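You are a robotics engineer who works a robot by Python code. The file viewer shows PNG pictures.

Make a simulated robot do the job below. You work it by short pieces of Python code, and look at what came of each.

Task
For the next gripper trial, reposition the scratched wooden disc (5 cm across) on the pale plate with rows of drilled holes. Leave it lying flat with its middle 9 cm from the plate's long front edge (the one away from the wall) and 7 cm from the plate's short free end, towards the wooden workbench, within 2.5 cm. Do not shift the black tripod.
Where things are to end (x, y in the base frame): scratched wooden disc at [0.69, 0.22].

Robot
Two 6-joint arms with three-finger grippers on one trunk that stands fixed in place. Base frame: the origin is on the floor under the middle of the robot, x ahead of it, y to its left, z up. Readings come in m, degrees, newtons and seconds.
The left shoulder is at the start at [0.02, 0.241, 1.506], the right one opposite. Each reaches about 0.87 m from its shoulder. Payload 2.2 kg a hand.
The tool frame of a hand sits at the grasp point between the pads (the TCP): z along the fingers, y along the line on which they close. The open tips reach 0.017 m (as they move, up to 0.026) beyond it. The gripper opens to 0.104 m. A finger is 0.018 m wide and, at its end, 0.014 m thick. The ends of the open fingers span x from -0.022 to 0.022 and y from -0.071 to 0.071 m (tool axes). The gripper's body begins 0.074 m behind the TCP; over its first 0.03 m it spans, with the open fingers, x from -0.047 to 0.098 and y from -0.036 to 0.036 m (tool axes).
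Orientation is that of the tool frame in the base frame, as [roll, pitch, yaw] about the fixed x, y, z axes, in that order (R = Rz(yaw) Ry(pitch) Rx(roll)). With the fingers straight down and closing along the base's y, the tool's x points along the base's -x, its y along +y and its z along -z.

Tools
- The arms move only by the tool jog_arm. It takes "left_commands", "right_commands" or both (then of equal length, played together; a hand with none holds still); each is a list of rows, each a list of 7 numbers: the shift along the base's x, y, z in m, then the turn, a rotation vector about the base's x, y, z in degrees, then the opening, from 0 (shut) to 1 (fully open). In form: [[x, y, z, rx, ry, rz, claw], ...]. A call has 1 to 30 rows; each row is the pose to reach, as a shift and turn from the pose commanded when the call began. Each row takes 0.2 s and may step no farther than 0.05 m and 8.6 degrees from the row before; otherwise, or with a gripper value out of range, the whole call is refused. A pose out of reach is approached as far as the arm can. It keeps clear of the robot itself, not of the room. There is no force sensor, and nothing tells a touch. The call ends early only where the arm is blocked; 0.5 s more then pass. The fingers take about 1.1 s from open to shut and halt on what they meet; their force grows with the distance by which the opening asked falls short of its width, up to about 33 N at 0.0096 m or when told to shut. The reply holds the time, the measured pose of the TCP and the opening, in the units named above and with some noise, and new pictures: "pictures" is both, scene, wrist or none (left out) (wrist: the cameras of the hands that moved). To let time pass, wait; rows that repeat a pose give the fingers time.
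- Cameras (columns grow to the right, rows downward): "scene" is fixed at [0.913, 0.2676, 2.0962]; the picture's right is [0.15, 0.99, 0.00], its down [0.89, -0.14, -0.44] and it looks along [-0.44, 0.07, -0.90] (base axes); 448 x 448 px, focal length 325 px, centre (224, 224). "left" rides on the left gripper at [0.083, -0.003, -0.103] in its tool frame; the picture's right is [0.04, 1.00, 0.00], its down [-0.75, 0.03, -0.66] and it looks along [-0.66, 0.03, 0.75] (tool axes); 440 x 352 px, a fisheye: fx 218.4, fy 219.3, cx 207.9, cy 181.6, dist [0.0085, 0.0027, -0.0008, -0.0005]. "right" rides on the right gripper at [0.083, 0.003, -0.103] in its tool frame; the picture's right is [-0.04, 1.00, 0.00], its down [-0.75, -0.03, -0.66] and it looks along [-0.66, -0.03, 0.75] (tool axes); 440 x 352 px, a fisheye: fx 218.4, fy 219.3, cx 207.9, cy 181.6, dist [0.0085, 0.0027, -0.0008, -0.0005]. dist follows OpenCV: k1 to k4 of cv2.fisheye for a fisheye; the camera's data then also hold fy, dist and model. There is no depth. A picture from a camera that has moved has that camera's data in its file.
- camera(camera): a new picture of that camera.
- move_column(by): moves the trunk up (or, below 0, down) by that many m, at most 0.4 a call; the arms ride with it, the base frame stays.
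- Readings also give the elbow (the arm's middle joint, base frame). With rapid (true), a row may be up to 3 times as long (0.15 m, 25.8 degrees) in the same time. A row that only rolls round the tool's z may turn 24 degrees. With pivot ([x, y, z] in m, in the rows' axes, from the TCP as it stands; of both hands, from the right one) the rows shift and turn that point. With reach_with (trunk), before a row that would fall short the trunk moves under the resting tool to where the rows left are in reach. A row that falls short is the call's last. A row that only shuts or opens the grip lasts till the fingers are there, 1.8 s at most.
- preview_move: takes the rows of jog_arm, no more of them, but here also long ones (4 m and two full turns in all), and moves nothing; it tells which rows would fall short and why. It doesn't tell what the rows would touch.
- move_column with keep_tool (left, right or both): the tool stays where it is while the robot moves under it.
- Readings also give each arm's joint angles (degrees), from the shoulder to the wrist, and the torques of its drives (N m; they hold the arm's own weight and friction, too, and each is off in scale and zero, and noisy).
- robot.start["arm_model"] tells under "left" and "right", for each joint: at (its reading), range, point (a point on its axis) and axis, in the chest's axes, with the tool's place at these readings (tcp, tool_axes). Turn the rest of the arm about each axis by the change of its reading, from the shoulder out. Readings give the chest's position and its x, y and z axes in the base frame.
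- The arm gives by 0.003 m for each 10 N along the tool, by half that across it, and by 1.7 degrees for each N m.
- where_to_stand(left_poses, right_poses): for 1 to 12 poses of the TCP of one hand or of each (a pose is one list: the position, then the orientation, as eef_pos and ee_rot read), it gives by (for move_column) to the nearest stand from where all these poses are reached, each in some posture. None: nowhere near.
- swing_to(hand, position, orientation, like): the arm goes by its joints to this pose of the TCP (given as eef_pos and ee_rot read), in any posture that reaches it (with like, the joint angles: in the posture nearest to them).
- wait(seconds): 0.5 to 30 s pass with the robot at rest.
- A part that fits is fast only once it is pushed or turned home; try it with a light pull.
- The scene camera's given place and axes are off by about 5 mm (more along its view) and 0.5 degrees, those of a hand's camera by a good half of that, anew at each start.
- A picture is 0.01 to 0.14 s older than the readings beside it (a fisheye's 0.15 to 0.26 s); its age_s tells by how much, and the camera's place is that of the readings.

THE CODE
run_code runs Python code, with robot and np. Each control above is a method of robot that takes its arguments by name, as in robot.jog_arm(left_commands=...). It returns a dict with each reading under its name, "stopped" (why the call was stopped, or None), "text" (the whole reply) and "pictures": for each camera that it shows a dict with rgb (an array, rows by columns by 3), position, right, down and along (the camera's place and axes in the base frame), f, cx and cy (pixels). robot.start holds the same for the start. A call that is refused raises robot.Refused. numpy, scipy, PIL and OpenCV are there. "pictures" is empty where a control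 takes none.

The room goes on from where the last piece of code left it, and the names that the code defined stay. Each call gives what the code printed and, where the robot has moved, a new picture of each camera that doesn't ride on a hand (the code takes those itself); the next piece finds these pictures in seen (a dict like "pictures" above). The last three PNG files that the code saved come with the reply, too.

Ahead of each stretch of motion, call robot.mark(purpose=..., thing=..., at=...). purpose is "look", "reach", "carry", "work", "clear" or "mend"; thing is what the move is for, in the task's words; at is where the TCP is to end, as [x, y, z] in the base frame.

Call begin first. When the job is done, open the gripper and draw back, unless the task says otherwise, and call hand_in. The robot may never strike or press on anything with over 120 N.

Request:
begin()

```text
The code runs in /workdir/runs/start0.
time_s: 0.0
left_eef_pos: [0.4267, 0.4456, 1.0842]
left_ee_rot: [-180.0, -0.1, -180.0]
left_finger_gap: 0.1039
left_joint angles: [13.4, 34.5, 0.0, 92.2, 34.8, -105.2, 1.3]
left_joint torques: [13.31, 10.86, 0.32, 6.99, -0.19, 0.08, -0.04]
left_elbow: [0.1124, 0.4358, 1.236]
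right_eef_pos: [0.5164, -0.2407, 1.1167]
right_ee_rot: [-180.0, 0.0, -179.9]
right_finger_gap: 0.1038
right_joint angles: [29.5, 0.0, 0.0, 85.8, 0.0, -115.2, 0.0]
right_joint torques: [13.88, -0.75, -1.02, 8.5, 0.23, 0.15, 0.09]
right_elbow: [0.2149, -0.2405, 1.2222]
trunk travel left (down, up): [-0.698, 0.044]
chest position: [0.0013, -0.0003, 1.5062]
chest axes: [[1.0, 0.0, -0.0009], [0.0, 1.0, -0.0001], [0.0009, 0.0001, 1.0]]
at 0 s; pictures: scene
```

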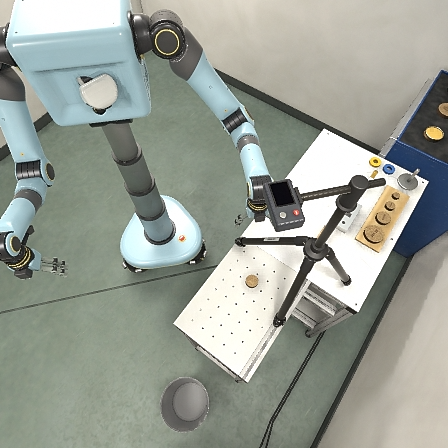

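```python
from PIL import Image
import json
print({k:(v if k not in('pictures',) else list(v)) for k,v in robot.start.items()})
P={}
for c in ['scene','left','right']:
    r=robot.camera(camera=c)
    P[c]=r['pictures'][c]
    print(c,{k:v for k,v in P[c].items() if k!='rgb'})
im=Image.fromarray(P['scene']['rgb'])
im.crop((160,110,448,398)).resize((1152,1152),Image.LANCZOS).save('s.png')
Image.fromarray(P['left']['rgb']).resize((1100,880),Image.LANCZOS).save('l.png')
Image.fromarray(P['right']['rgb']).resize((1100,880),Image.LANCZOS).save('r.png')
```

```text
{'stopped': None, 'text': 'time_s: 0.0\nleft_eef_pos: [0.4267, 0.4456, 1.0842]\nleft_ee_rot: [-180.0, -0.1, -180.0]\nleft_finger_gap: 0.1039\nleft_joint angles: [13.4, 34.5, 0.0, 92.2, 34.8, -105.2, 1.3]\nleft_joint torques: [13.31, 10.86, 0.32, 6.99, -0.19, 0.08, -0.04]\nleft_elbow: [0.1124, 0.4358, 1.236]\nright_eef_pos: [0.5164, -0.2407, 1.1167]\nright_ee_rot: [-180.0, 0.0, -179.9]\nright_finger_gap: 0.1038\nright_joint angles: [29.5, 0.0, 0.0, 85.8, 0.0, -115.2, 0.0]\nright_joint torques: [13.88, -0.75, -1.02, 8.5, 0.23, 0.15, 0.09]\nright_elbow: [0.2149, -0.2405, 1.2222]\ntrunk travel left (down, up): [-0.698, 0.044]\nchest position: [0.0013, -0.0003, 1.5062]\nchest axes: [[1.0, 0.0, -0.0009], [0.0, 1.0, -0.0001], [0.0009, 0.0001, 1.0]]', 'time_s': 0.0, 'left_eef_pos': [0.4267, 0.4456, 1.0842], 'left_ee_rot': [-180.0, -0.1, -180.0], 'left_finger_gap': 0.1039, 'left_joint angles': [13.4, 34.5, 0.0, 92.2, 34.8, -105.2, 1.3], 'left_joint torques': [13.31, 10.86, 0.32, 6.99, -0.19, 0.08, -0.04], 'left_elbow': [0.1124, 0.4358, 1.236], 'right_eef_pos': [0.5164, -0.2407, 1.1167], 'right_ee_rot': [-180.0, 0.0, -179.9], 'right_finger_gap': 0.1038, 'right_joint angles': [29.5, 0.0, 0.0, 85.8, 0.0, -115.2, 0.0], 'right_joint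 torques': [13.88, -0.75, -1.02, 8.5, 0.23, 0.15, 0.09], 'right_elbow': [0.2149, -0.2405, 1.2222], 'trunk travel left (down, up)': [-0.698, 0.044], 'chest position': [0.0013, -0.0003, 1.5062], 'chest axes': [[1.0, 0.0, -0.0009], [0.0, 1.0, -0.0001], [0.0009, 0.0001, 1.0]], 'pictures': ['scene', 'right', 'left'], 'arm_model': {'left': {'at': [13.42, 34.51, 0.0, 92.22, 34.83, -105.22, 1.3], 'range': [[-66.0, 170.0], [-23.0, 147.0], [0.0, 0.0], [2.0, 144.0], [-164.0, 164.0], [-115.0, 115.0], [-172.0, 172.0]], 'point': [[0.0195, 0.17, 0.0003], [0.0195, 0.241, 0.0003], [0.0392, 0.2993, -0.0822], [0.1148, 0.4355, -0.2677], [0.2195, 0.4505, -0.2651], [0.4273, 0.4457, -0.2083], [0.4273, 0.4457, -0.2633]], 'axis': [[0.0, -1.0, -0.0001], [0.9726, 0.0, 0.2324], [0.0, 0.0, 0.0], [0.1317, -0.8239, -0.5512], [-0.9645, 0.022, -0.2633], [-0.0228, -0.9997, -0.0002], [-0.0009, -0.0002, 1.0]], 'slides': [False, False, False, False, False, False, False], 'tcp': [0.4275, 0.4458, -0.4205], 'tool_axes': [[-1.0, 0.0, -0.0009], [0.0, 1.0, 0.0002], [0.0009, 0.0002, -1.0]]}, 'right': {'at': [29.45, 0.0, 0.0, 85.75, 0.0, -115.17, 0.0], 'range': [[-66.0, 170.0], [-23.0, 147.0], [0.0, 0.0], [2.0, 144.0], [-164.0, 164.0], [-115.0, 115.0], [-172.0, 172.0]], 'point': [[0.0195, -0.1704, 0.0002], [0.0195, -0.2414, 0.0002], [0.0701, -0.2414, -0.0894], [0.2148, -0.2413, -0.2836], [0.3195, -0.2413, -0.2679], [0.5144, -0.2414, -0.1761], [0.5144, -0.2414, -0.2311]], 'axis': [[0.0, -1.0, -0.0001], [-0.8706, 0.0001, -0.4921], [0.0, 0.0, 0.0], [0.0, -1.0, -0.0001], [0.9046, -0.0001, 0.4263], [0.0, -1.0, -0.0001], [0.0011, 0.0001, -1.0]], 'slides': [False, False, False, False, False, False, False], 'tcp': [0.5146, -0.2413, -0.3882], 'tool_axes': [[-1.0, 0.0, -0.0011], [0.0, 1.0, 0.0001], [0.0011, 0.0001, -1.0]]}}}
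scene {'position': array([0.913 , 0.2676, 2.0962]), 'right': array([0.1508, 0.9886, 0.    ]), 'down': array([ 0.8876, -0.1354, -0.4402]), 'along': array([-0.4351,  0.0664, -0.8979]), 'f': 325.2, 'cx': 224.0, 'cy': 224.0, 'age_s': 0.05}
left {'position': array([0.3457, 0.4427, 1.1864]), 'right': array([-4.060e-02,  9.992e-01, -2.000e-04]), 'down': array([0.7534, 0.0308, 0.6569]), 'along': array([ 0.6562,  0.0265, -0.754 ]), 'f': 218.4, 'cx': 207.9, 'cy': 181.6, 'fy': 219.3, 'dist': array([ 0.0085,  0.0027, -0.0008, -0.0005]), 'model': 'fisheye', 'age_s': 0.17}
right {'position': array([ 0.4319, -0.2368,  1.22  ]), 'right': array([ 4.110e-02,  9.992e-01, -2.000e-04]), 'down': array([ 0.7535, -0.0308,  0.6567]), 'along': array([ 0.6562, -0.0271, -0.7542]), 'f': 218.4, 'cx': 207.9, 'cy': 181.6, 'fy': 219.3, 'dist': array([ 0.0085,  0.0027, -0.0008, -0.0005]), 'model': 'fisheye', 'age_s': 0.224}
at 0 s; pictures: s.png, l.png, r.png
```

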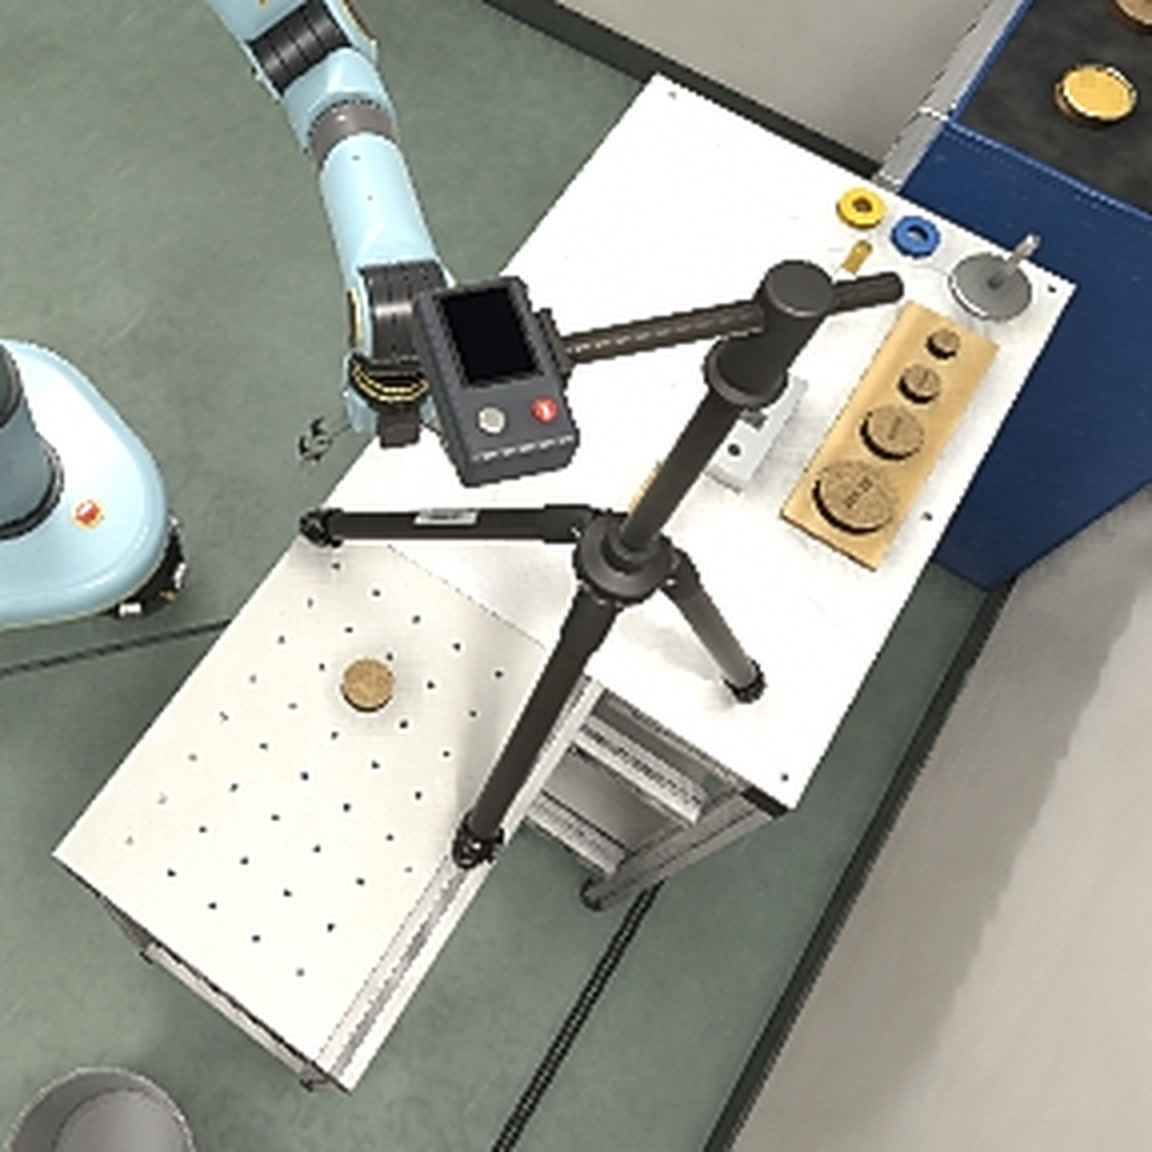

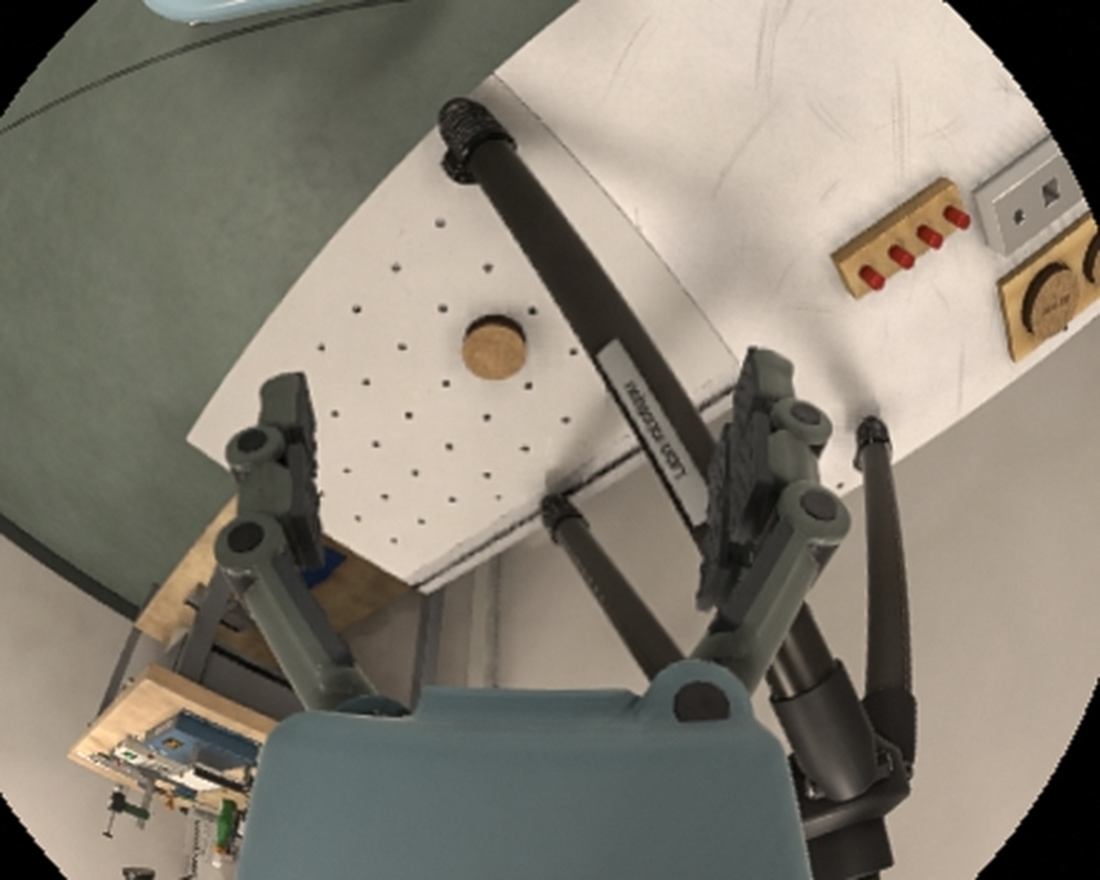

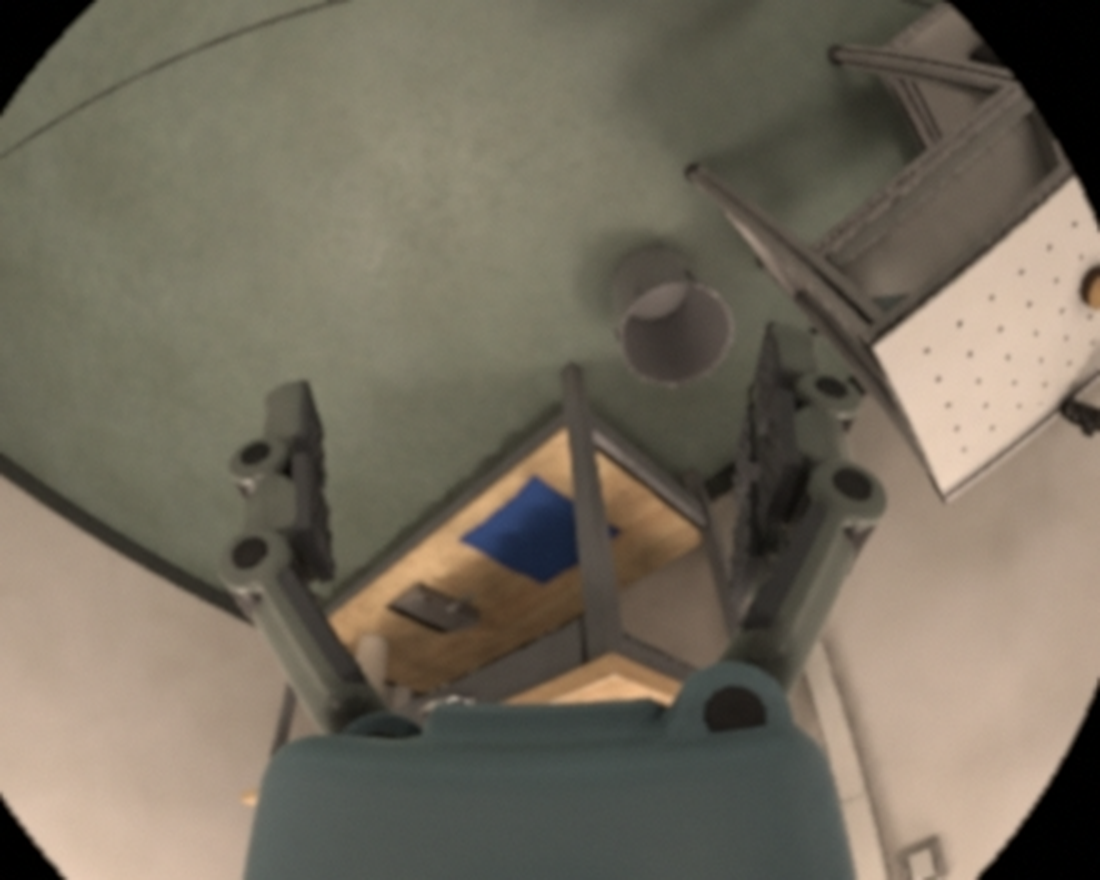

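```python
import cv2
def ray(p,u,v):
    if p.get('model')=='fisheye':
        K=np.array([[p['f'],0,p['cx']],[0,p['fy'],p['cy']],[0,0,1.]])
        xd=(u-p['cx'])/p['f']; yd=(v-p['cy'])/p['fy']; rd=np.hypot(xd,yd); th=rd; k=p['dist']
        for i in range(20): th=rd/(1+k[0]*th**2+k[1]*th**4+k[2]*th**6+k[3]*th**8)
        d=np.array([xd/rd*np.sin(th),yd/rd*np.sin(th),np.cos(th)])
    else:
        d=np.array([(u-p['cx'])/p['f'],(v-p['cy'])/p['f'],1.])
    w=d[0]*p['right']+d[1]*p['down']+d[2]*p['along']
    return np.array(p['position']),w/np.linalg.norm(w)
def proj(p,X):
    d=np.array(X)-p['position']; c=np.array([d@p['right'],d@p['down'],d@p['along']])
    if p.get('model')=='fisheye':
        r=np.hypot(c[0],c[1]); th=np.arctan2(r,c[2]); k=p['dist']
        td=th*(1+k[0]*th**2+k[1]*th**4+k[2]*th**6+k[3]*th**8)
        return np.array([p['cx']+p['f']*td*c[0]/r,p['cy']+p['fy']*td*c[1]/r])
    return np.array([p['cx']+p['f']*c[0]/c[2],p['cy']+p['f']*c[1]/c[2]])
def tri(*rs):
    A=np.zeros((3,3));b=np.zeros(3)
    for o,d in rs:
        M=np.eye(3)-np.outer(d,d);A+=M;b+=M@o
    X=np.linalg.solve(A,b)
    return X.round(4),[round(float(np.linalg.norm(np.cross(X-o,d))),4) for o,d in rs]
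def onz(r,z):
    o,d=r; return (o+d*(z-o[2])/d[2]).round(4)
S=lambda x,y: ray(P['scene'],160+x/4-.5,110+y/4-.5)
L=lambda x,y: ray(P['left'],x/2.5-.5,y/2.5-.5)
Rr=lambda x,y: ray(P['right'],x/2.5-.5,y/2.5-.5)
print('disc',tri(S(368,685),L(494,351)))
print('corner front free',tri(S(53,855),L(187,439),Rr(873,346)))
print('corner back free',tri(S(349,1091),L(420,594),Rr(947,500)))
print('foot1',tri(S(320,526),L(466,128)))
print('foot2',tri(S(474,848),L(558,512),Rr(1082,413)))
print('foot3',tri(S(746,686),L(872,432)))
print('hub',tri(S(622,560),L(855,790)))
im=Image.fromarray(P['scene']['rgb'])
im.crop((165,230,315,390)).resize((1200,1280),Image.BICUBIC).save('s.png')
Image.fromarray(P['left']['rgb']).crop((60,20,300,250)).resize((1200,1150),Image.BICUBIC).save('l.png')
```

```text
disc (array([0.5616, 0.4319, 0.8166]), [0.0016, 0.0016])
corner front free (array([0.6739, 0.1057, 0.7973]), [0.0037, 0.0018, 0.0046])
corner back free (array([0.9151, 0.3459, 0.7993]), [0.0071, 0.007, 0.0079])
foot1 (array([0.3899, 0.4121, 0.8347]), [0.0014, 0.0014])
foot2 (array([0.7293, 0.4993, 0.8308]), [0.0071, 0.0062, 0.0071])
foot3 (array([0.622 , 0.8076, 0.817 ]), [0.0026, 0.0026])
hub (array([0.5824, 0.6078, 1.1445]), [0.001, 0.001])
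at 0 s; pictures: s.png, l.png
```

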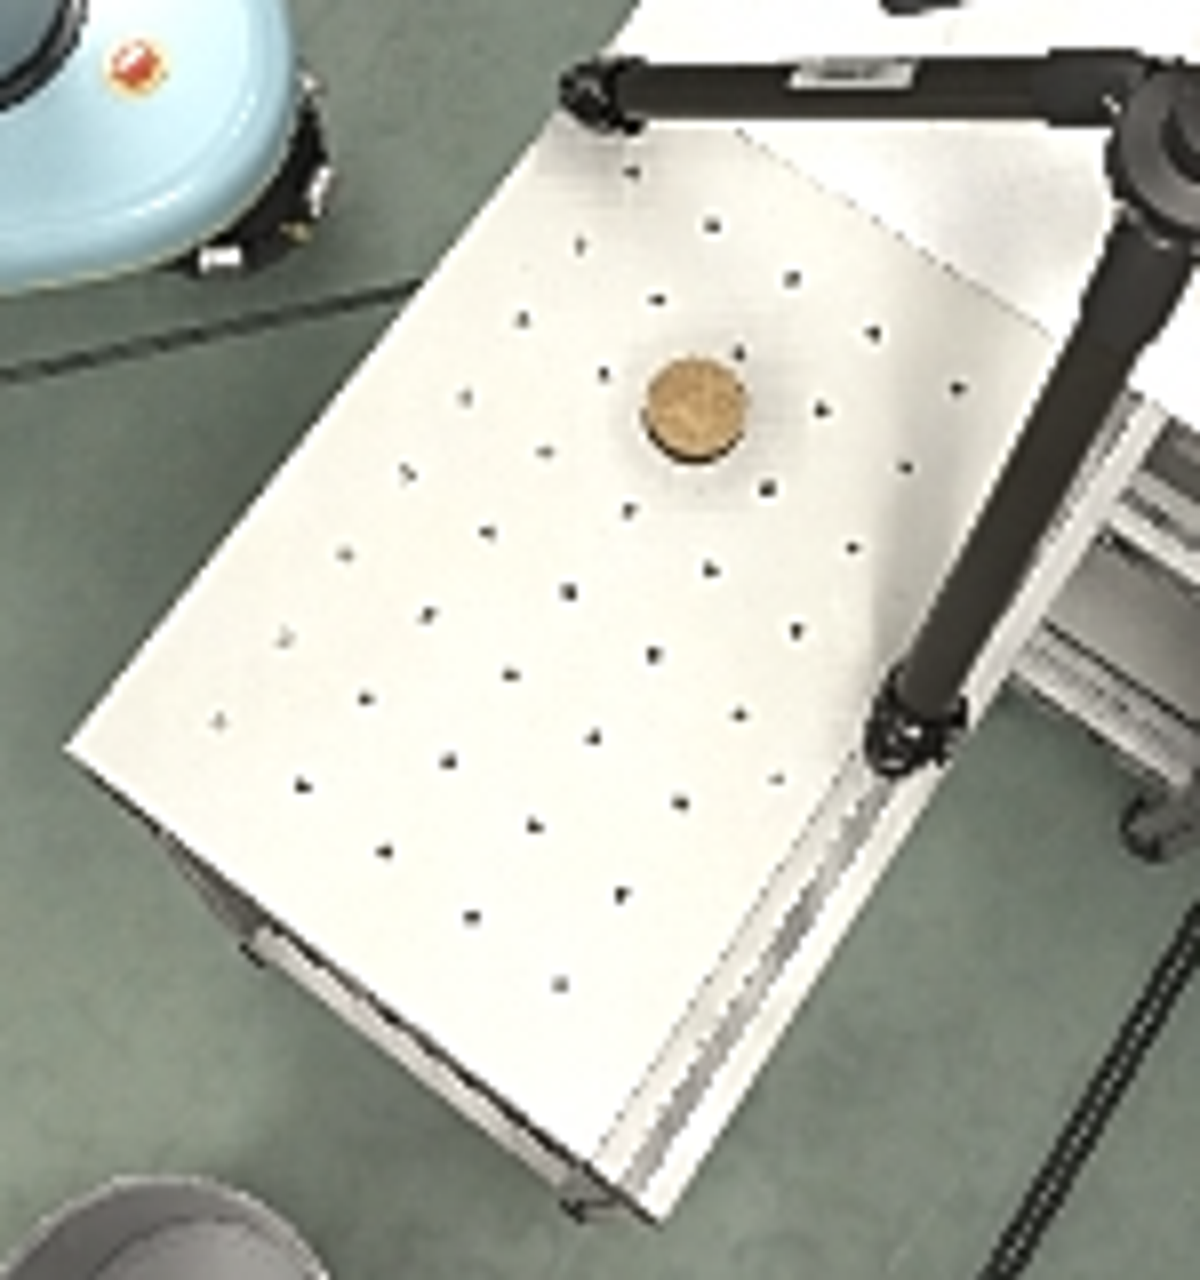

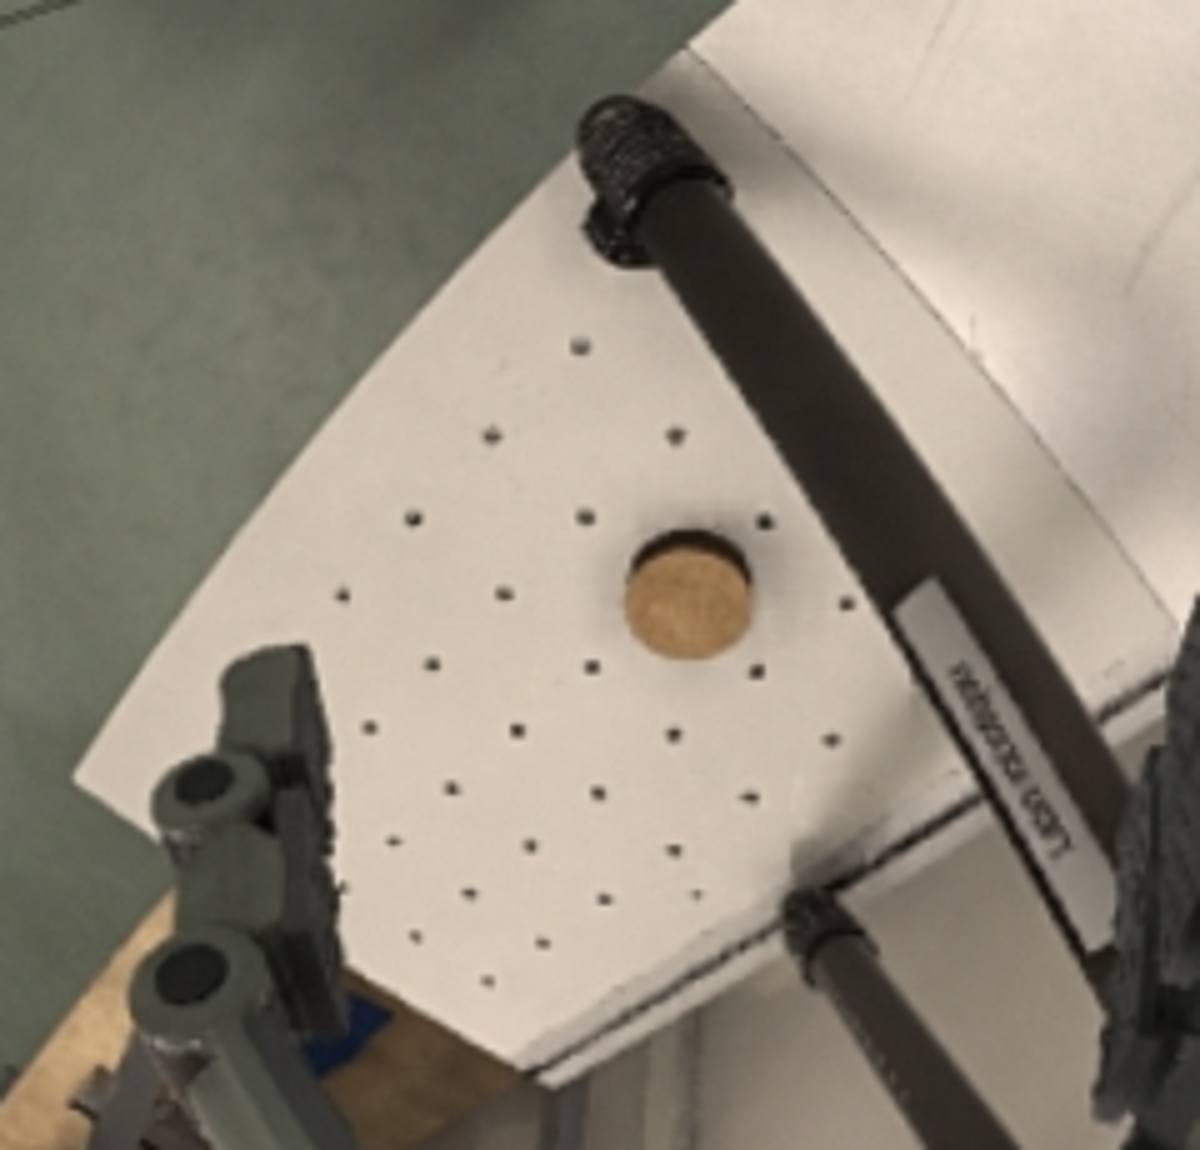

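```python
S8=lambda x,y: ray(P['scene'],165+x/8-.5,230+y/8-.5)
L5=lambda x,y: ray(P['left'],60+x/5-.5,20+y/5-.5)
sh={0:[(632,172),(580,245),(522,319),(465,397),(407,473),(345,553),(284,637),(219,720)],
1:[(712,225),(657,299),(603,374),(545,452),(487,531),(428,614),(365,698),(303,785)],
2:[(792,278),(739,353),None,(629,511),(568,592),(511,674),(448,761),(384,851)],
3:[(873,332),(821,410),(767,488),(710,569),(654,654),(594,737),(534,825),(472,917)],
4:[(957,388),(905,467),(852,547),(797,630),(739,714),(680,803),(621,894),(560,985)]}
lh={(0,1):(580,346),(0,2):(491,435),(0,3):(413,518),(0,4):(342,595),(1,1):(676,435),(1,2):(585,517),(1,3):(504,594),(1,4):(432,664),(1,5):(370,727),
(2,1):(765,521),(2,3):(592,667),(2,4):(517,731),(2,5):(451,788),(2,6):(394,841),
(3,1):(847,603),(3,2):(757,671),(3,3):(673,735),(3,4):(598,793),(3,5):(531,846),(3,6):(469,893),(3,7):(416,937),
(4,2):(832,740),(4,3):(750,797),(4,4):(674,850),(4,5):(604,899),(4,6):(543,943),(4,7):(488,981)}
for (j,i),q in lh.items():
    print(j,i,*tri(S8(*sh[j][i]),L5(*q)))
print('disc top',tri(S8(696,407),L5(688,602)))
for z in (0.795,0.80,0.805):
    print(z)
    for nm,R_,pts in (('scene',S8,[(66,746),(661,1223),(560,112),(598,1165)]),('left',L5,[(73,779),(553,1089),(688,46),(521,1068)])):
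        c=[onz(R_(*q),z) for q in pts]
        u=c[2]-c[0];u/=np.linalg.norm(u); v=c[1]-c[0]; v/=np.linalg.norm(v)
        print(nm,c,'ang',np.degrees(np.arccos(u@v)).round(1),'target',(c[0]+0.07*u+0.09*v).round(4))
# disc size
for z in (0.812,0.817):
    print(z,[onz(L5(*q),z) for q in [(625,602),(752,602),(690,545),(686,660)]], 'bottom near',onz(L5(692,528),0.80))
```

```text
0 1 [0.4622 0.3906 0.8055] [0.0009, 0.0009]
0 2 [0.4972 0.355  0.8039] [0.0002, 0.0002]
0 3 [0.5331 0.3198 0.8013] [0.0001, 0.0001]
0 4 [0.5678 0.2846 0.8025] [0.0005, 0.0005]
1 1 [0.497  0.4253 0.8039] [0.001, 0.001]
1 2 [0.5321 0.3905 0.8033] [0.0011, 0.0011]
1 3 [0.5676 0.355  0.8022] [0.0006, 0.0006]
1 4 [0.6028 0.3199 0.8017] [0.0006, 0.0006]
1 5 [0.6387 0.2849 0.8001] [0.0006, 0.0006]
2 1 [0.5318 0.4609 0.8034] [0.0019, 0.0019]
2 3 [0.6034 0.3909 0.8015] [0.0016, 0.0016]
2 4 [0.6386 0.3547 0.8009] [0.0009, 0.0009]
2 5 [0.6735 0.3201 0.8007] [0.0014, 0.0014]
2 6 [0.7096 0.2844 0.7997] [0.0006, 0.0006]
3 1 [0.5675 0.4963 0.8022] [0.0021, 0.0021]
3 2 [0.6027 0.4613 0.8019] [0.0019, 0.0019]
3 3 [0.6382 0.4255 0.8015] [0.0016, 0.0016]
3 4 [0.6745 0.3905 0.7999] [0.0018, 0.0018]
3 5 [0.7091 0.3553 0.8003] [0.0012, 0.0012]
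3 6 [0.7447 0.3196 0.7996] [0.0016, 0.0016]
3 7 [0.7811 0.2844 0.7991] [0.0014, 0.0014]
4 2 [0.6383 0.4969 0.8013] [0.0023, 0.0023]
4 3 [0.6739 0.4618 0.8001] [0.0021, 0.0021]
4 4 [0.7091 0.4261 0.8   ] [0.0018, 0.0018]
4 5 [0.7454 0.3902 0.7994] [0.0018, 0.0018]
4 6 [0.7816 0.3552 0.7987] [0.0017, 0.0017]
4 7 [0.8167 0.3203 0.7979] [0.0016, 0.0016]
disc top (array([0.5606, 0.432 , 0.8183]), [0.0016, 0.0016])
0.795
scene [array([0.6742, 0.103 , 0.795 ]), array([0.9222, 0.3504, 0.795 ]), array([0.3823, 0.3946, 0.795 ]), array([0.8946, 0.3264, 0.795 ])] ang 90.1 target [0.6884 0.216  0.795 ]
left [array([0.6788, 0.1026, 0.795 ]), array([0.9248, 0.3459, 0.795 ]), array([0.355 , 0.4252, 0.795 ]), array([0.9034, 0.3277, 0.795 ])] ang 90.4 target [0.6932 0.2153 0.795 ]
0.8
scene [array([0.6751, 0.1036, 0.8   ]), array([0.9222, 0.3501, 0.8   ]), array([0.3843, 0.3941, 0.8   ]), array([0.8947, 0.3262, 0.8   ])] ang 90.1 target [0.6893 0.2166 0.8   ]
left [array([0.6745, 0.1069, 0.8   ]), array([0.9175, 0.3472, 0.8   ]), array([0.3549, 0.4254, 0.8   ]), array([0.8963, 0.3291, 0.8   ])] ang 90.4 target [0.6889 0.2196 0.8   ]
0.805
scene [array([0.676 , 0.1042, 0.805 ]), array([0.9222, 0.3497, 0.805 ]), array([0.3863, 0.3936, 0.805 ]), array([0.8948, 0.326 , 0.805 ])] ang 90.1 target [0.6902 0.2172 0.805 ]
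left [array([0.6703, 0.1113, 0.805 ]), array([0.9101, 0.3484, 0.805 ]), array([0.3548, 0.4256, 0.805 ]), array([0.8891, 0.3306, 0.805 ])] ang 90.4 target [0.6847 0.224  0.805 ]
0.812 [array([0.5646, 0.4052, 0.812 ]), array([0.5629, 0.4554, 0.812 ]), array([0.5386, 0.4306, 0.812 ]), array([0.5913, 0.4297, 0.812 ])] bottom near [0.5372 0.4309 0.8   ]
0.817 [array([0.5617, 0.4057, 0.817 ]), array([0.56  , 0.4552, 0.817 ]), array([0.536 , 0.4307, 0.817 ]), array([0.588 , 0.4299, 0.817 ])] bottom near [0.5372 0.4309 0.8   ]
at 0 s; pictures: none, as the robot has not moved
```

```python
from scipy.spatial.transform import Rotation as Rot
def Rdown(yaw,tilt=0,tdir=0):
    # yaw: turn about z from start orientation; tilt: fingers lean toward heading tdir
    R=Rot.from_euler('z',yaw,degrees=True)*Rot.from_euler('xyz',[180,0,180],degrees=True)
    a=np.radians(tdir); ax=np.array([np.sin(a),-np.cos(a),0])
    return Rot.from_rotvec(ax*np.radians(tilt))*R
def pose(p,R): return list(map(float,p))+list(map(float,R.as_euler('xyz',degrees=True)))
for yaw in (0,45,90,135):
  for tilt in (0,10,20):
    R=Rdown(yaw,tilt,0)
    a=robot.where_to_stand(left_poses=[pose([0.561,0.4305,0.82],R)])
    b=robot.where_to_stand(left_poses=[pose([0.69,0.22,0.82],R)])
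    c=robot.where_to_stand(left_poses=[pose([0.561,0.4305,0.82],R),pose([0.69,0.22,0.82],R),pose([0.69,0.22,0.88],R)])
    print(yaw,tilt,R.as_matrix()[:,0].round(2),R.as_matrix()[:,2].round(2),a['text'],'|',b['text'],'|',c['text'])
for z in (1.2,1.3,1.35,1.4,1.45,1.5):
    q=proj(P['scene'],[0.582,0.608,z]); print(z,((q+.5)-[160,110])*4)
for z in (1.3,1.35,1.4,1.45):
    print(z,[onz(S(*q),z) for q in [(412,290),(520,278),(578,460),(470,485),(570,348),(760,315),(900,285)]])
```

```text
0 0 [-1.  0.  0.] [ 0.  0. -1.] by: -0.3 | by: None | by: None
0 10 [-0.98  0.   -0.17] [ 0.17  0.   -0.98] by: -0.4 | by: -0.4 | by: -0.4
0 20 [-0.94  0.   -0.34] [ 0.34  0.   -0.94] by: -0.3 | by: -0.5 | by: -0.4
45 0 [-0.71 -0.71  0.  ] [-0.  0. -1.] by: -0.3 | by: None | by: None
45 10 [-0.7  -0.71 -0.12] [ 0.17  0.   -0.98] by: -0.4 | by: -0.4 | by: -0.4
45 20 [-0.66 -0.71 -0.24] [ 0.34  0.   -0.94] by: -0.3 | by: -0.5 | by: -0.4
90 0 [-0. -1.  0.] [-0.  0. -1.] by: -0.3 | by: None | by: None
90 10 [-0. -1. -0.] [ 0.17  0.   -0.98] by: -0.4 | by: -0.4 | by: -0.4
90 20 [-0. -1. -0.] [ 0.34  0.   -0.94] by: -0.3 | by: -0.5 | by: -0.4
135 0 [ 0.71 -0.71  0.  ] [-0. -0. -1.] by: -0.3 | by: None | by: None
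135 10 [ 0.7  -0.71  0.12] [ 0.17 -0.   -0.98] by: -0.4 | by: -0.4 | by: -0.4
135 20 [ 0.66 -0.71  0.24] [ 0.34 -0.   -0.94] by: -0.3 | by: -0.5 | by: -0.4
1.2 [641.82390738 531.14965271]
1.3 [680.9191189  473.64374038]
1.35 [703.61358507 440.26200561]
1.4 [728.88179972 403.09449379]
1.45 [757.18790995 361.45848186]
1.5 [789.11480594 314.49658525]
1.3 [array([0.4095, 0.4578, 1.3   ]), array([0.4112, 0.538 , 1.3   ]), array([0.5616, 0.5417, 1.3   ]), array([0.5688, 0.4648, 1.3   ]), array([0.4745, 0.559 , 1.3   ]), array([0.4683, 0.7014, 1.3   ]), array([0.4589, 0.8105, 1.3   ])]
1.35 [array([0.4411, 0.4459, 1.35  ]), array([0.4427, 0.521 , 1.35  ]), array([0.5836, 0.5245, 1.35  ]), array([0.5904, 0.4525, 1.35  ]), array([0.5021, 0.5407, 1.35  ]), array([0.4962, 0.6741, 1.35  ]), array([0.4874, 0.7764, 1.35  ])]
1.4 [array([0.4727, 0.4339, 1.4   ]), array([0.4742, 0.504 , 1.4   ]), array([0.6057, 0.5073, 1.4   ]), array([0.612 , 0.4401, 1.4   ]), array([0.5296, 0.5224, 1.4   ]), array([0.5241, 0.6469, 1.4   ]), array([0.5159, 0.7423, 1.4   ])]
1.45 [array([0.5043, 0.422 , 1.45  ]), array([0.5057, 0.4871, 1.45  ]), array([0.6278, 0.4901, 1.45  ]), array([0.6337, 0.4277, 1.45  ]), array([0.5571, 0.5041, 1.45  ]), array([0.5521, 0.6196, 1.45  ]), array([0.5444, 0.7082, 1.45  ])]
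at 0 s; pictures: scene
```

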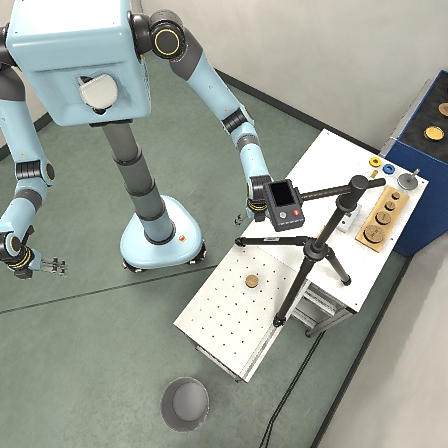

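```python
from scipy.optimize import least_squares
AM=robot.start['arm_model']['left']
def fk(q,chest):
    Rm=np.eye(3);t=np.zeros(3);pts=[]
    for i in range(7):
        p=np.array(AM['point'][i]);a=np.array(AM['axis'][i],float)
        pts.append(Rm@p+t+chest)
        if np.linalg.norm(a)<.5: continue
        Ri=Rot.from_rotvec(a/np.linalg.norm(a)*np.radians(q[i]-AM['at'][i])).as_matrix()
        t=Rm@(p-Ri@p)+t; Rm=Rm@Ri
    return Rm@np.array(AM['tcp'])+t+chest, Rm@np.array(AM['tool_axes']).T, pts
idx=[0,1,3,4,5,6]
def ik(p,R,chest,q0=None):
    q0=np.array(AM['at'] if q0 is None else q0,float)
    def f(x):
        q=np.zeros(7);q[idx]=x;a,b,_=fk(q,chest)
        return np.r_[a-p,0.2*Rot.from_matrix(b@R.as_matrix().T).as_rotvec()]
    s=least_squares(f,q0[idx]);q=np.zeros(7);q[idx]=s.x
    return q,np.linalg.norm(s.fun)
# leg lines from both cameras (plane intersection)
def line2(r1,r2,r3,r4):
    n1=np.cross(r1[1],r2[1]);n2=np.cross(r3[1],r4[1])
    def at(z): return np.linalg.solve(np.array([n1,n2,[0,0,1]]),[n1@r1[0],n2@r3[0],z])
    return at
l1=line2(S(340,525),S(540,522),L(488,160),L(690,470))
l2=line2(S(484,828),S(585,620),L(572,535),L(665,665))
for z in (0.8,0.9,1.0,1.1): print(z,l1(z).round(3),l2(z).round(3))
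legs=[(l1(0.80),l1(1.13)),(l2(0.80),l2(1.13)),(np.array([.582,.608,1.0]),np.array([.582,.608,1.53])),(np.array([.55,.455,1.44]),np.array([.65,.455,1.44]))]
def dseg(X,a,b):
    t=np.clip((X-a)@(b-a)/((b-a)@(b-a)),0,1); return np.linalg.norm(X-a-t[:,None]*(b-a),axis=1)
def box(x0,x1,y0,y1,z0,z1,n=5):
    return np.array(np.meshgrid(np.linspace(x0,x1,n),np.linspace(y0,y1,n),np.linspace(z0,z1,n))).reshape(3,-1).T
HB=np.vstack([box(-.022,.022,-.071,.071,-.074,.017),box(-.05,.11,-.04,.04,-.135,-.074),box(-.05,.05,-.045,.045,-.21,-.135)])
def clear(q,chest):
    p,R,pts=fk(q,chest); H=HB@R.T+p
    lin=lambda a,b: np.linspace(a,b,20)
    fore=np.vstack([lin(pts[3],pts[4]),lin(pts[4],pts[5])]); up=lin(pts[1],pts[3])
    return dict(hand=[round(float(dseg(H,*l).min()-.017),3) for l in legs],fore=[round(float(dseg(fore,*l).min()-.017-.05),3) for l in legs],elbow=pts[3].round(3).tolist(),wrist=pts[5].round(3).tolist())
C0=np.array(robot.start['chest position'])
print('start',clear(np.array(AM['at']),C0))
for by in (-0.25,-0.3,-0.34,-0.4):
  for tilt in (8,12,15):
    ch=C0+[0,0,by]
    q,e=ik(np.array([.561,.4305,.815]),Rdown(45,tilt,45),ch)
    q2,e2=ik(np.array([.69,.219,.815]),Rdown(0,tilt,0),ch)
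    print(by,tilt,'G',q.round(0),round(e,4),clear(q,ch),'\n      P',q2.round(0),round(e2,4))
print('bench leg',onz(Rr(573,370),0),onz(Rr(690,478),0),'bin',tri(S(100,1170),Rr(676,332)))
print('bench top corner', [onz(Rr(612,655),z) for z in (0.75,0.85,0.9)], tri(Rr(612,655),L(153,665)))
```

```text
0.8 [0.371 0.39  0.8  ] [0.751 0.491 0.8  ]
0.9 [0.422 0.445 0.9  ] [0.711 0.516 0.9  ]
1.0 [0.473 0.501 1.   ] [0.67  0.541 1.   ]
1.1 [0.523 0.556 1.1  ] [0.629 0.567 1.1  ]
start {'hand': [0.034, 0.15, 0.139, 0.144], 'fore': [0.17, 0.216, 0.157, 0.12], 'elbow': [0.116, 0.435, 1.238], 'wrist': [0.429, 0.445, 1.298]}
-0.25 8 G [ 34.  19.   0.  64.  11. -92.  36.] 0.0 {'hand': [0.049, 0.11, 0.115, 0.393], 'fore': [0.029, 0.115, 0.136, 0.35], 'elbow': [0.227, 0.354, 1.005], 'wrist': [0.54, 0.41, 1.025]} 
      P [ 65.  -2.   0.  11.  -1. -65.   2.] 0.013
-0.25 12 G [ 31.  19.   0.  68.   9. -91.  37.] 0.0 {'hand': [0.047, 0.116, 0.125, 0.392], 'fore': [0.034, 0.13, 0.148, 0.355], 'elbow': [0.216, 0.351, 0.995], 'wrist': [0.53, 0.399, 1.023]} 
      P [ 64.  -2.   0.  11.  -1. -62.   2.] 0.0037
-0.25 15 G [ 30.  18.   0.  70.   7. -89.  38.] 0.0 {'hand': [0.045, 0.12, 0.132, 0.393], 'fore': [0.038, 0.141, 0.158, 0.359], 'elbow': [0.208, 0.349, 0.989], 'wrist': [0.522, 0.392, 1.02]} 
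      P [ 58.  -2.   0.  24.  -2. -66.   2.] 0.0
-0.3 8 G [  35.   21.    0.   70.   12. -100.   37.] 0.0 {'hand': [0.049, 0.11, 0.115, 0.393], 'fore': [0.022, 0.115, 0.136, 0.35], 'elbow': [0.232, 0.362, 0.962], 'wrist': [0.54, 0.41, 1.025]} 
      P [ 69.  -2.   0.  11.  -1. -71.   2.] 0.0017
-0.3 12 G [ 33.  20.   0.  74.  10. -98.  38.] 0.0 {'hand': [0.047, 0.116, 0.125, 0.392], 'fore': [0.027, 0.13, 0.148, 0.355], 'elbow': [0.222, 0.359, 0.953], 'wrist': [0.53, 0.399, 1.023]} 
      P [ 59.  -2.   0.  31.  -1. -78.   2.] 0.0
-0.3 15 G [ 31.  20.   0.  77.   8. -97.  38.] 0.0 {'hand': [0.045, 0.12, 0.132, 0.393], 'fore': [0.031, 0.141, 0.158, 0.359], 'elbow': [0.215, 0.357, 0.946], 'wrist': [0.522, 0.392, 1.02]} 
      P [ 54.  -2.   0.  39.  -2. -78.   2.] 0.0
-0.34 8 G [  37.   22.    0.   74.   13. -106.   37.] 0.0 {'hand': [0.049, 0.11, 0.115, 0.393], 'fore': [0.014, 0.115, 0.136, 0.35], 'elbow': [0.239, 0.367, 0.931], 'wrist': [0.54, 0.41, 1.025]} 
      P [ 64.  -2.   0.  28.  -1. -84.   2.] 0.0
-0.34 12 G [  35.   21.    0.   78.   11. -104.   38.] 0.0 {'hand': [0.047, 0.116, 0.125, 0.392], 'fore': [0.019, 0.13, 0.148, 0.355], 'elbow': [0.23, 0.364, 0.922], 'wrist': [0.53, 0.399, 1.023]} 
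      P [ 58.  -2.   0.  40.  -1. -86.   2.] 0.0
-0.34 15 G [  33.   21.    0.   80.    9. -103.   38.] 0.0 {'hand': [0.045, 0.12, 0.132, 0.393], 'fore': [0.023, 0.141, 0.158, 0.359], 'elbow': [0.223, 0.362, 0.915], 'wrist': [0.522, 0.392, 1.02]} 
      P [ 55.  -2.   0.  46.  -2. -85.   1.] 0.0
-0.4 8 G [  42.   23.    0.   78.   14. -114.   37.] 0.0 {'hand': [0.049, 0.11, 0.115, 0.393], 'fore': [0.001, 0.115, 0.136, 0.35], 'elbow': [0.254, 0.372, 0.89], 'wrist': [0.54, 0.41, 1.025]} 
      P [ 65.  -2.   0.  37.  -1. -94.   2.] 0.0
-0.4 12 G [  39.   22.    0.   82.   12. -112.   37.] 0.0 {'hand': [0.047, 0.116, 0.125, 0.392], 'fore': [0.006, 0.13, 0.148, 0.355], 'elbow': [0.246, 0.37, 0.881], 'wrist': [0.53, 0.399, 1.023]} 
      P [ 60.  -2.   0.  46.  -1. -94.   1.] 0.0
-0.4 15 G [  38.   22.    0.   84.   10. -111.   38.] 0.0 {'hand': [0.045, 0.12, 0.132, 0.393], 'fore': [0.009, 0.141, 0.158, 0.359], 'elbow': [0.24, 0.369, 0.874], 'wrist': [0.522, 0.392, 1.02]} 
      P [ 57.  -2.   0.  52.  -2. -94.   1.] 0.0
bench leg [ 1.2027 -0.1316  0.    ] [1.6108 0.2522 0.    ] bin (array([0.9646, 0.0607, 0.2377]), [0.002, 0.002])
bench top corner [array([ 1.3249, -0.1086,  0.75  ]), array([ 1.1349, -0.1359,  0.85  ]), array([ 1.0399, -0.1495,  0.9   ])] (array([ 1.1079, -0.1397,  0.8662]), [0.0018, 0.0018])
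at 0 s; pictures: none, as the robot has not moved
```

```python
from scipy.spatial.transform import Slerp
cmd={'p':np.array(robot.start['left_eef_pos']),'R':Rot.from_euler('xyz',robot.start['left_ee_rot'],degrees=True),'g':1.0}
def bez(ctrl,t):
    c=[np.array(x,float) for x in ctrl]
    while len(c)>1: c=[(1-t)*a+t*b for a,b in zip(c[:-1],c[1:])]
    return c[0]
def path(ctrl,R1,g1,n,rs=(0,1)):
    sl=Slerp([0,1],Rot.concatenate([cmd['R'],R1]));out=[]
    for k in range(1,n+1):
        u=k/n; t=0.35*u+0.65*(3*u*u-2*u**3)
        tr=float(np.clip((t-rs[0])/(rs[1]-rs[0]),0,1))
        out.append((bez([cmd['p']]+list(ctrl),t),sl(tr),cmd['g']+(g1-cmd['g'])*t))
    return out
def rows(pl):
    return [list(map(float,np.r_[p-cmd['p'],(R*cmd['R'].inv()).as_rotvec(degrees=True),g])) for p,R,g in pl]
def check(pl,ch,q=None):
    pp,Rp=cmd['p'],cmd['R']
    for p,R,g in pl:
        q,e=ik(p,R,ch,q);c=clear(q,ch)
        print(p.round(3),'step',round(np.linalg.norm(p-pp),3),round(np.degrees((R*Rp.inv()).magnitude()),1),q.round(0),round(e,4),min(c['hand']),min(c['fore']));pp,Rp=p,R
    return q
RG=Rdown(55,10,55); RP=Rdown(0,10,0)
W1=np.array([0.545,0.407,0.935])
pl=path([[0.47,0.385,1.08],[0.535,0.39,1.03],W1],RG,0.8,11,rs=(0,0.95))
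q=check(pl,C0)
print(robot.preview_move(left_commands=rows(pl))['text'])
for by in (-.1,-.2,-.28,-.32):
    q,e=ik(W1,RG,C0+[0,0,by],q);print(by,q.round(0),e.round(4),clear(q,C0+[0,0,by]))
for by in (-.28,-.30,-.32):
    ch=C0+[0,0,by]
    q,e=ik(np.array([.559,.4275,.832]),RG,ch);print(by,'G',q.round(0),e.round(4),clear(q,ch))
    q,e=ik(np.array([.686,.219,.832]),RP,ch);print(by,'P',q.round(0),e.round(4))
```

```text
[0.433 0.437 1.083] step 0.01 2.8 [  14.   33.    0.   92.   33. -105.    4.] 0.0 0.034 0.121
[0.443 0.426 1.081] step 0.015 4.3 [  15.   30.    0.   92.   30. -105.    8.] 0.0 0.032 0.12
[0.457 0.415 1.075] step 0.019 5.5 [  17.   27.    0.   90.   26. -105.   12.] 0.0 0.03 0.121
[0.473 0.406 1.066] step 0.021 6.4 [  19.   24.    0.   87.   21. -103.   17.] 0.0 0.028 0.126
[0.49  0.399 1.052] step 0.023 6.9 [  21.   21.    0.   82.   17. -100.   22.] 0.0 0.025 0.136
[0.506 0.396 1.034] step 0.025 7.1 [ 23.  18.   0.  77.  13. -96.  28.] 0.0 0.023 0.15
[0.521 0.396 1.013] step 0.026 6.9 [ 25.  16.   0.  70.  10. -90.  33.] 0.0 0.023 0.151
[0.532 0.398 0.99 ] step 0.026 6.4 [ 27.  15.   0.  63.   8. -85.  39.] 0.0 0.025 0.14
[0.539 0.401 0.967] step 0.024 5.5 [ 29.  14.   0.  56.   6. -79.  44.] 0.0 0.027 0.129
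[0.543 0.405 0.948] step 0.02 4.1 [ 31.  13.   0.  49.   4. -74.  48.] 0.0 0.027 0.12
[0.545 0.407 0.935] step 0.013 0.0 [ 33.  13.   0.  44.   4. -71.  47.] 0.0 0.028 0.112
every row is in reach
-0.1 [ 29.  16.   0.  67.   7. -91.  48.] 0.0 {'hand': [0.028, 0.128, 0.139, 0.274], 'fore': [0.112, 0.152, 0.171, 0.24], 'elbow': [0.209, 0.335, 1.133], 'wrist': [0.524, 0.377, 1.144]}
-0.2 [  33.   18.    0.   80.    9. -106.   49.] 0.0 {'hand': [0.028, 0.128, 0.139, 0.274], 'fore': [0.104, 0.152, 0.171, 0.24], 'elbow': [0.222, 0.349, 1.048], 'wrist': [0.524, 0.377, 1.144]}
-0.28 [  38.   20.    0.   85.   10. -117.   48.] 0.0 {'hand': [0.028, 0.128, 0.139, 0.274], 'fore': [0.088, 0.152, 0.171, 0.24], 'elbow': [0.245, 0.357, 0.992], 'wrist': [0.524, 0.377, 1.144]}
-0.32 [  42.   20.    0.   86.   10. -122.   48.] 0.0 {'hand': [0.028, 0.128, 0.139, 0.274], 'fore': [0.077, 0.152, 0.171, 0.24], 'elbow': [0.259, 0.36, 0.968], 'wrist': [0.524, 0.377, 1.144]}
-0.28 G [  34.   19.    0.   72.    9. -100.   47.] 0.0 {'hand': [0.038, 0.108, 0.126, 0.376], 'fore': [0.039, 0.126, 0.148, 0.336], 'elbow': [0.229, 0.354, 0.977], 'wrist': [0.538, 0.397, 1.041]}
-0.28 P [ 60.  -2.   0.  28.  -1. -78.   2.] 0.0
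-0.3 G [  35.   20.    0.   74.    9. -103.   47.] 0.0 {'hand': [0.038, 0.108, 0.126, 0.376], 'fore': [0.035, 0.126, 0.148, 0.336], 'elbow': [0.233, 0.357, 0.961], 'wrist': [0.538, 0.397, 1.041]}
-0.3 P [ 59.  -2.   0.  33.  -1. -82.   2.] 0.0
-0.32 G [  36.   20.    0.   75.   10. -106.   47.] 0.0 {'hand': [0.038, 0.108, 0.126, 0.376], 'fore': [0.032, 0.126, 0.148, 0.336], 'elbow': [0.237, 0.36, 0.946], 'wrist': [0.538, 0.397, 1.041]}
-0.32 P [ 59.  -2.   0.  37.  -1. -86.   2.] 0.0
at 0 s; pictures: scene
```

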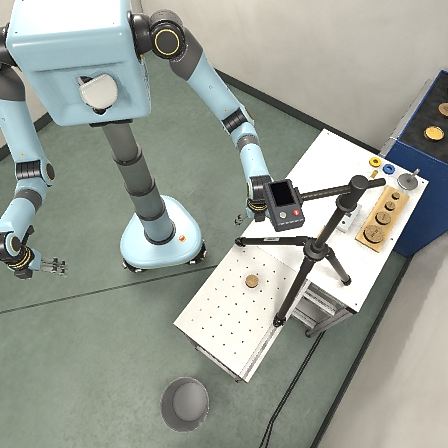

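```python
RG=Rdown(52,11,52); RP=Rdown(0,11,0)
W1=np.array([0.550,0.408,0.917])
pl=path([[0.47,0.36,1.08],[0.54,0.375,1.01],W1],RG,0.78,11,rs=(0,0.95))
q=check(pl,C0)
print(robot.preview_move(left_commands=rows(pl))['text'])
for by in (-.265,-.27):
    ch=C0+[0,0,by]
    q,e=ik(W1,RG,ch,q);print(by,q.round(0),e.round(4),clear(q,ch))
    q,e=ik(np.array([.559,.4275,.832]),RG,ch);print(by,'G',q.round(0),e.round(4),clear(q,ch))
    q,e=ik(np.array([.686,.219,.830]),RP,ch);print(by,'P',q.round(0),e.round(4))
```

```text
[0.433 0.434 1.083] step 0.013 2.6 [  14.   32.    0.   93.   33. -106.    4.] 0.0 0.034 0.121
[0.443 0.419 1.08 ] step 0.019 4.1 [  15.   29.    0.   92.   29. -106.    7.] 0.0 0.035 0.122
[0.457 0.404 1.073] step 0.022 5.2 [  17.   25.    0.   91.   24. -105.   12.] 0.0 0.036 0.126
[0.474 0.391 1.061] step 0.024 6.1 [  18.   22.    0.   87.   19. -103.   16.] 0.0 0.036 0.135
[0.492 0.384 1.044] step 0.026 6.6 [ 20.  18.   0.  82.  15. -99.  21.] 0.0 0.035 0.148
[0.509 0.382 1.023] step 0.028 6.7 [ 22.  16.   0.  76.  11. -94.  26.] 0.0 0.034 0.166
[0.524 0.384 0.998] step 0.029 6.6 [ 25.  15.   0.  68.   8. -88.  32.] 0.0 0.033 0.154
[0.536 0.39  0.973] step 0.028 6.1 [ 27.  14.   0.  60.   6. -81.  37.] 0.0 0.033 0.14
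[0.544 0.397 0.949] step 0.026 5.2 [ 30.  13.   0.  51.   4. -74.  41.] 0.0 0.035 0.126
[0.548 0.403 0.93 ] step 0.021 3.9 [ 33.  13.   0.  43.   3. -69.  45.] 0.0 0.033 0.114
[0.55  0.408 0.917] step 0.014 0.0 [ 35.  13.   0.  36.   3. -64.  44.] 0.0 0.032 0.105
every row is in reach
-0.265 [  36.   19.    0.   83.    9. -112.   46.] 0.0 {'hand': [0.032, 0.127, 0.137, 0.292], 'fore': [0.086, 0.151, 0.172, 0.258], 'elbow': [0.235, 0.353, 0.996], 'wrist': [0.525, 0.376, 1.125]}
-0.265 G [ 33.  19.   0.  71.   9. -97.  44.] 0.0 {'hand': [0.037, 0.111, 0.127, 0.375], 'fore': [0.042, 0.129, 0.151, 0.337], 'elbow': [0.223, 0.353, 0.986], 'wrist': [0.534, 0.396, 1.04]}
-0.265 P [ 60.  -2.   0.  25.  -1. -74.   2.] 0.0
-0.27 [  36.   19.    0.   83.    9. -112.   45.] 0.0 {'hand': [0.032, 0.127, 0.137, 0.292], 'fore': [0.085, 0.151, 0.172, 0.258], 'elbow': [0.237, 0.354, 0.993], 'wrist': [0.525, 0.376, 1.125]}
-0.27 G [ 33.  19.   0.  72.   9. -98.  44.] 0.0 {'hand': [0.037, 0.111, 0.127, 0.375], 'fore': [0.041, 0.129, 0.151, 0.337], 'elbow': [0.224, 0.353, 0.982], 'wrist': [0.534, 0.396, 1.04]}
-0.27 P [ 59.  -2.   0.  27.  -1. -76.   2.] 0.0
at 0 s; pictures: scene
```

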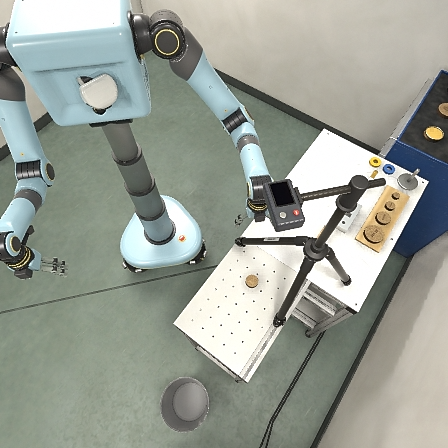

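```python
def go(pl,pic='wrist'):
    r=robot.jog_arm(left_commands=rows(pl),pictures=pic)
    cmd['p'],cmd['R'],cmd['g']=pl[-1]
    print(r['stopped']);print(r['text']);return r
robot.mark(purpose='reach',thing='scratched wooden disc',at=[0.559,0.4275,0.832])
r=go(pl)
A=robot.camera(camera='left')['pictures']['left']
Image.fromarray(A['rgb']).resize((1320,1056),Image.BICUBIC).save('l.png')
```

```text
None
time_s: 2.7
left_eef_pos: [0.5538, 0.409, 0.9167]
left_ee_rot: [179.8, 11.1, -128.3]
left_finger_gap: 0.0818
left_joint angles: [36.2, 12.5, 0.0, 34.6, 2.4, -63.7, 44.0]
left_joint torques: [18.78, 4.37, 0.39, 8.1, -0.39, 0.24, -0.06]
left_elbow: [0.2424, 0.3184, 1.255]
right_eef_pos: [0.5162, -0.2405, 1.1168]
right_ee_rot: [-180.0, 0.0, -179.9]
right_finger_gap: 0.1038
right_joint angles: [29.4, 0.0, 0.0, 85.8, -0.1, -115.2, 0.0]
right_joint torques: [14.4, 0.14, -1.31, 8.15, 0.34, 0.11, 0.1]
right_elbow: [0.2149, -0.2405, 1.2222]
left joints allow a turn about the tool's z of: [210.0, -120.0]
trunk travel left (down, up): [-0.698, 0.044]
chest position: [0.0013, -0.0003, 1.5062]
chest axes: [[1.0, 0.0, -0.0008], [0.0, 1.0, -0.0001], [0.0008, 0.0001, 1.0]]
at 3 s; pictures: scene, l.png
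```

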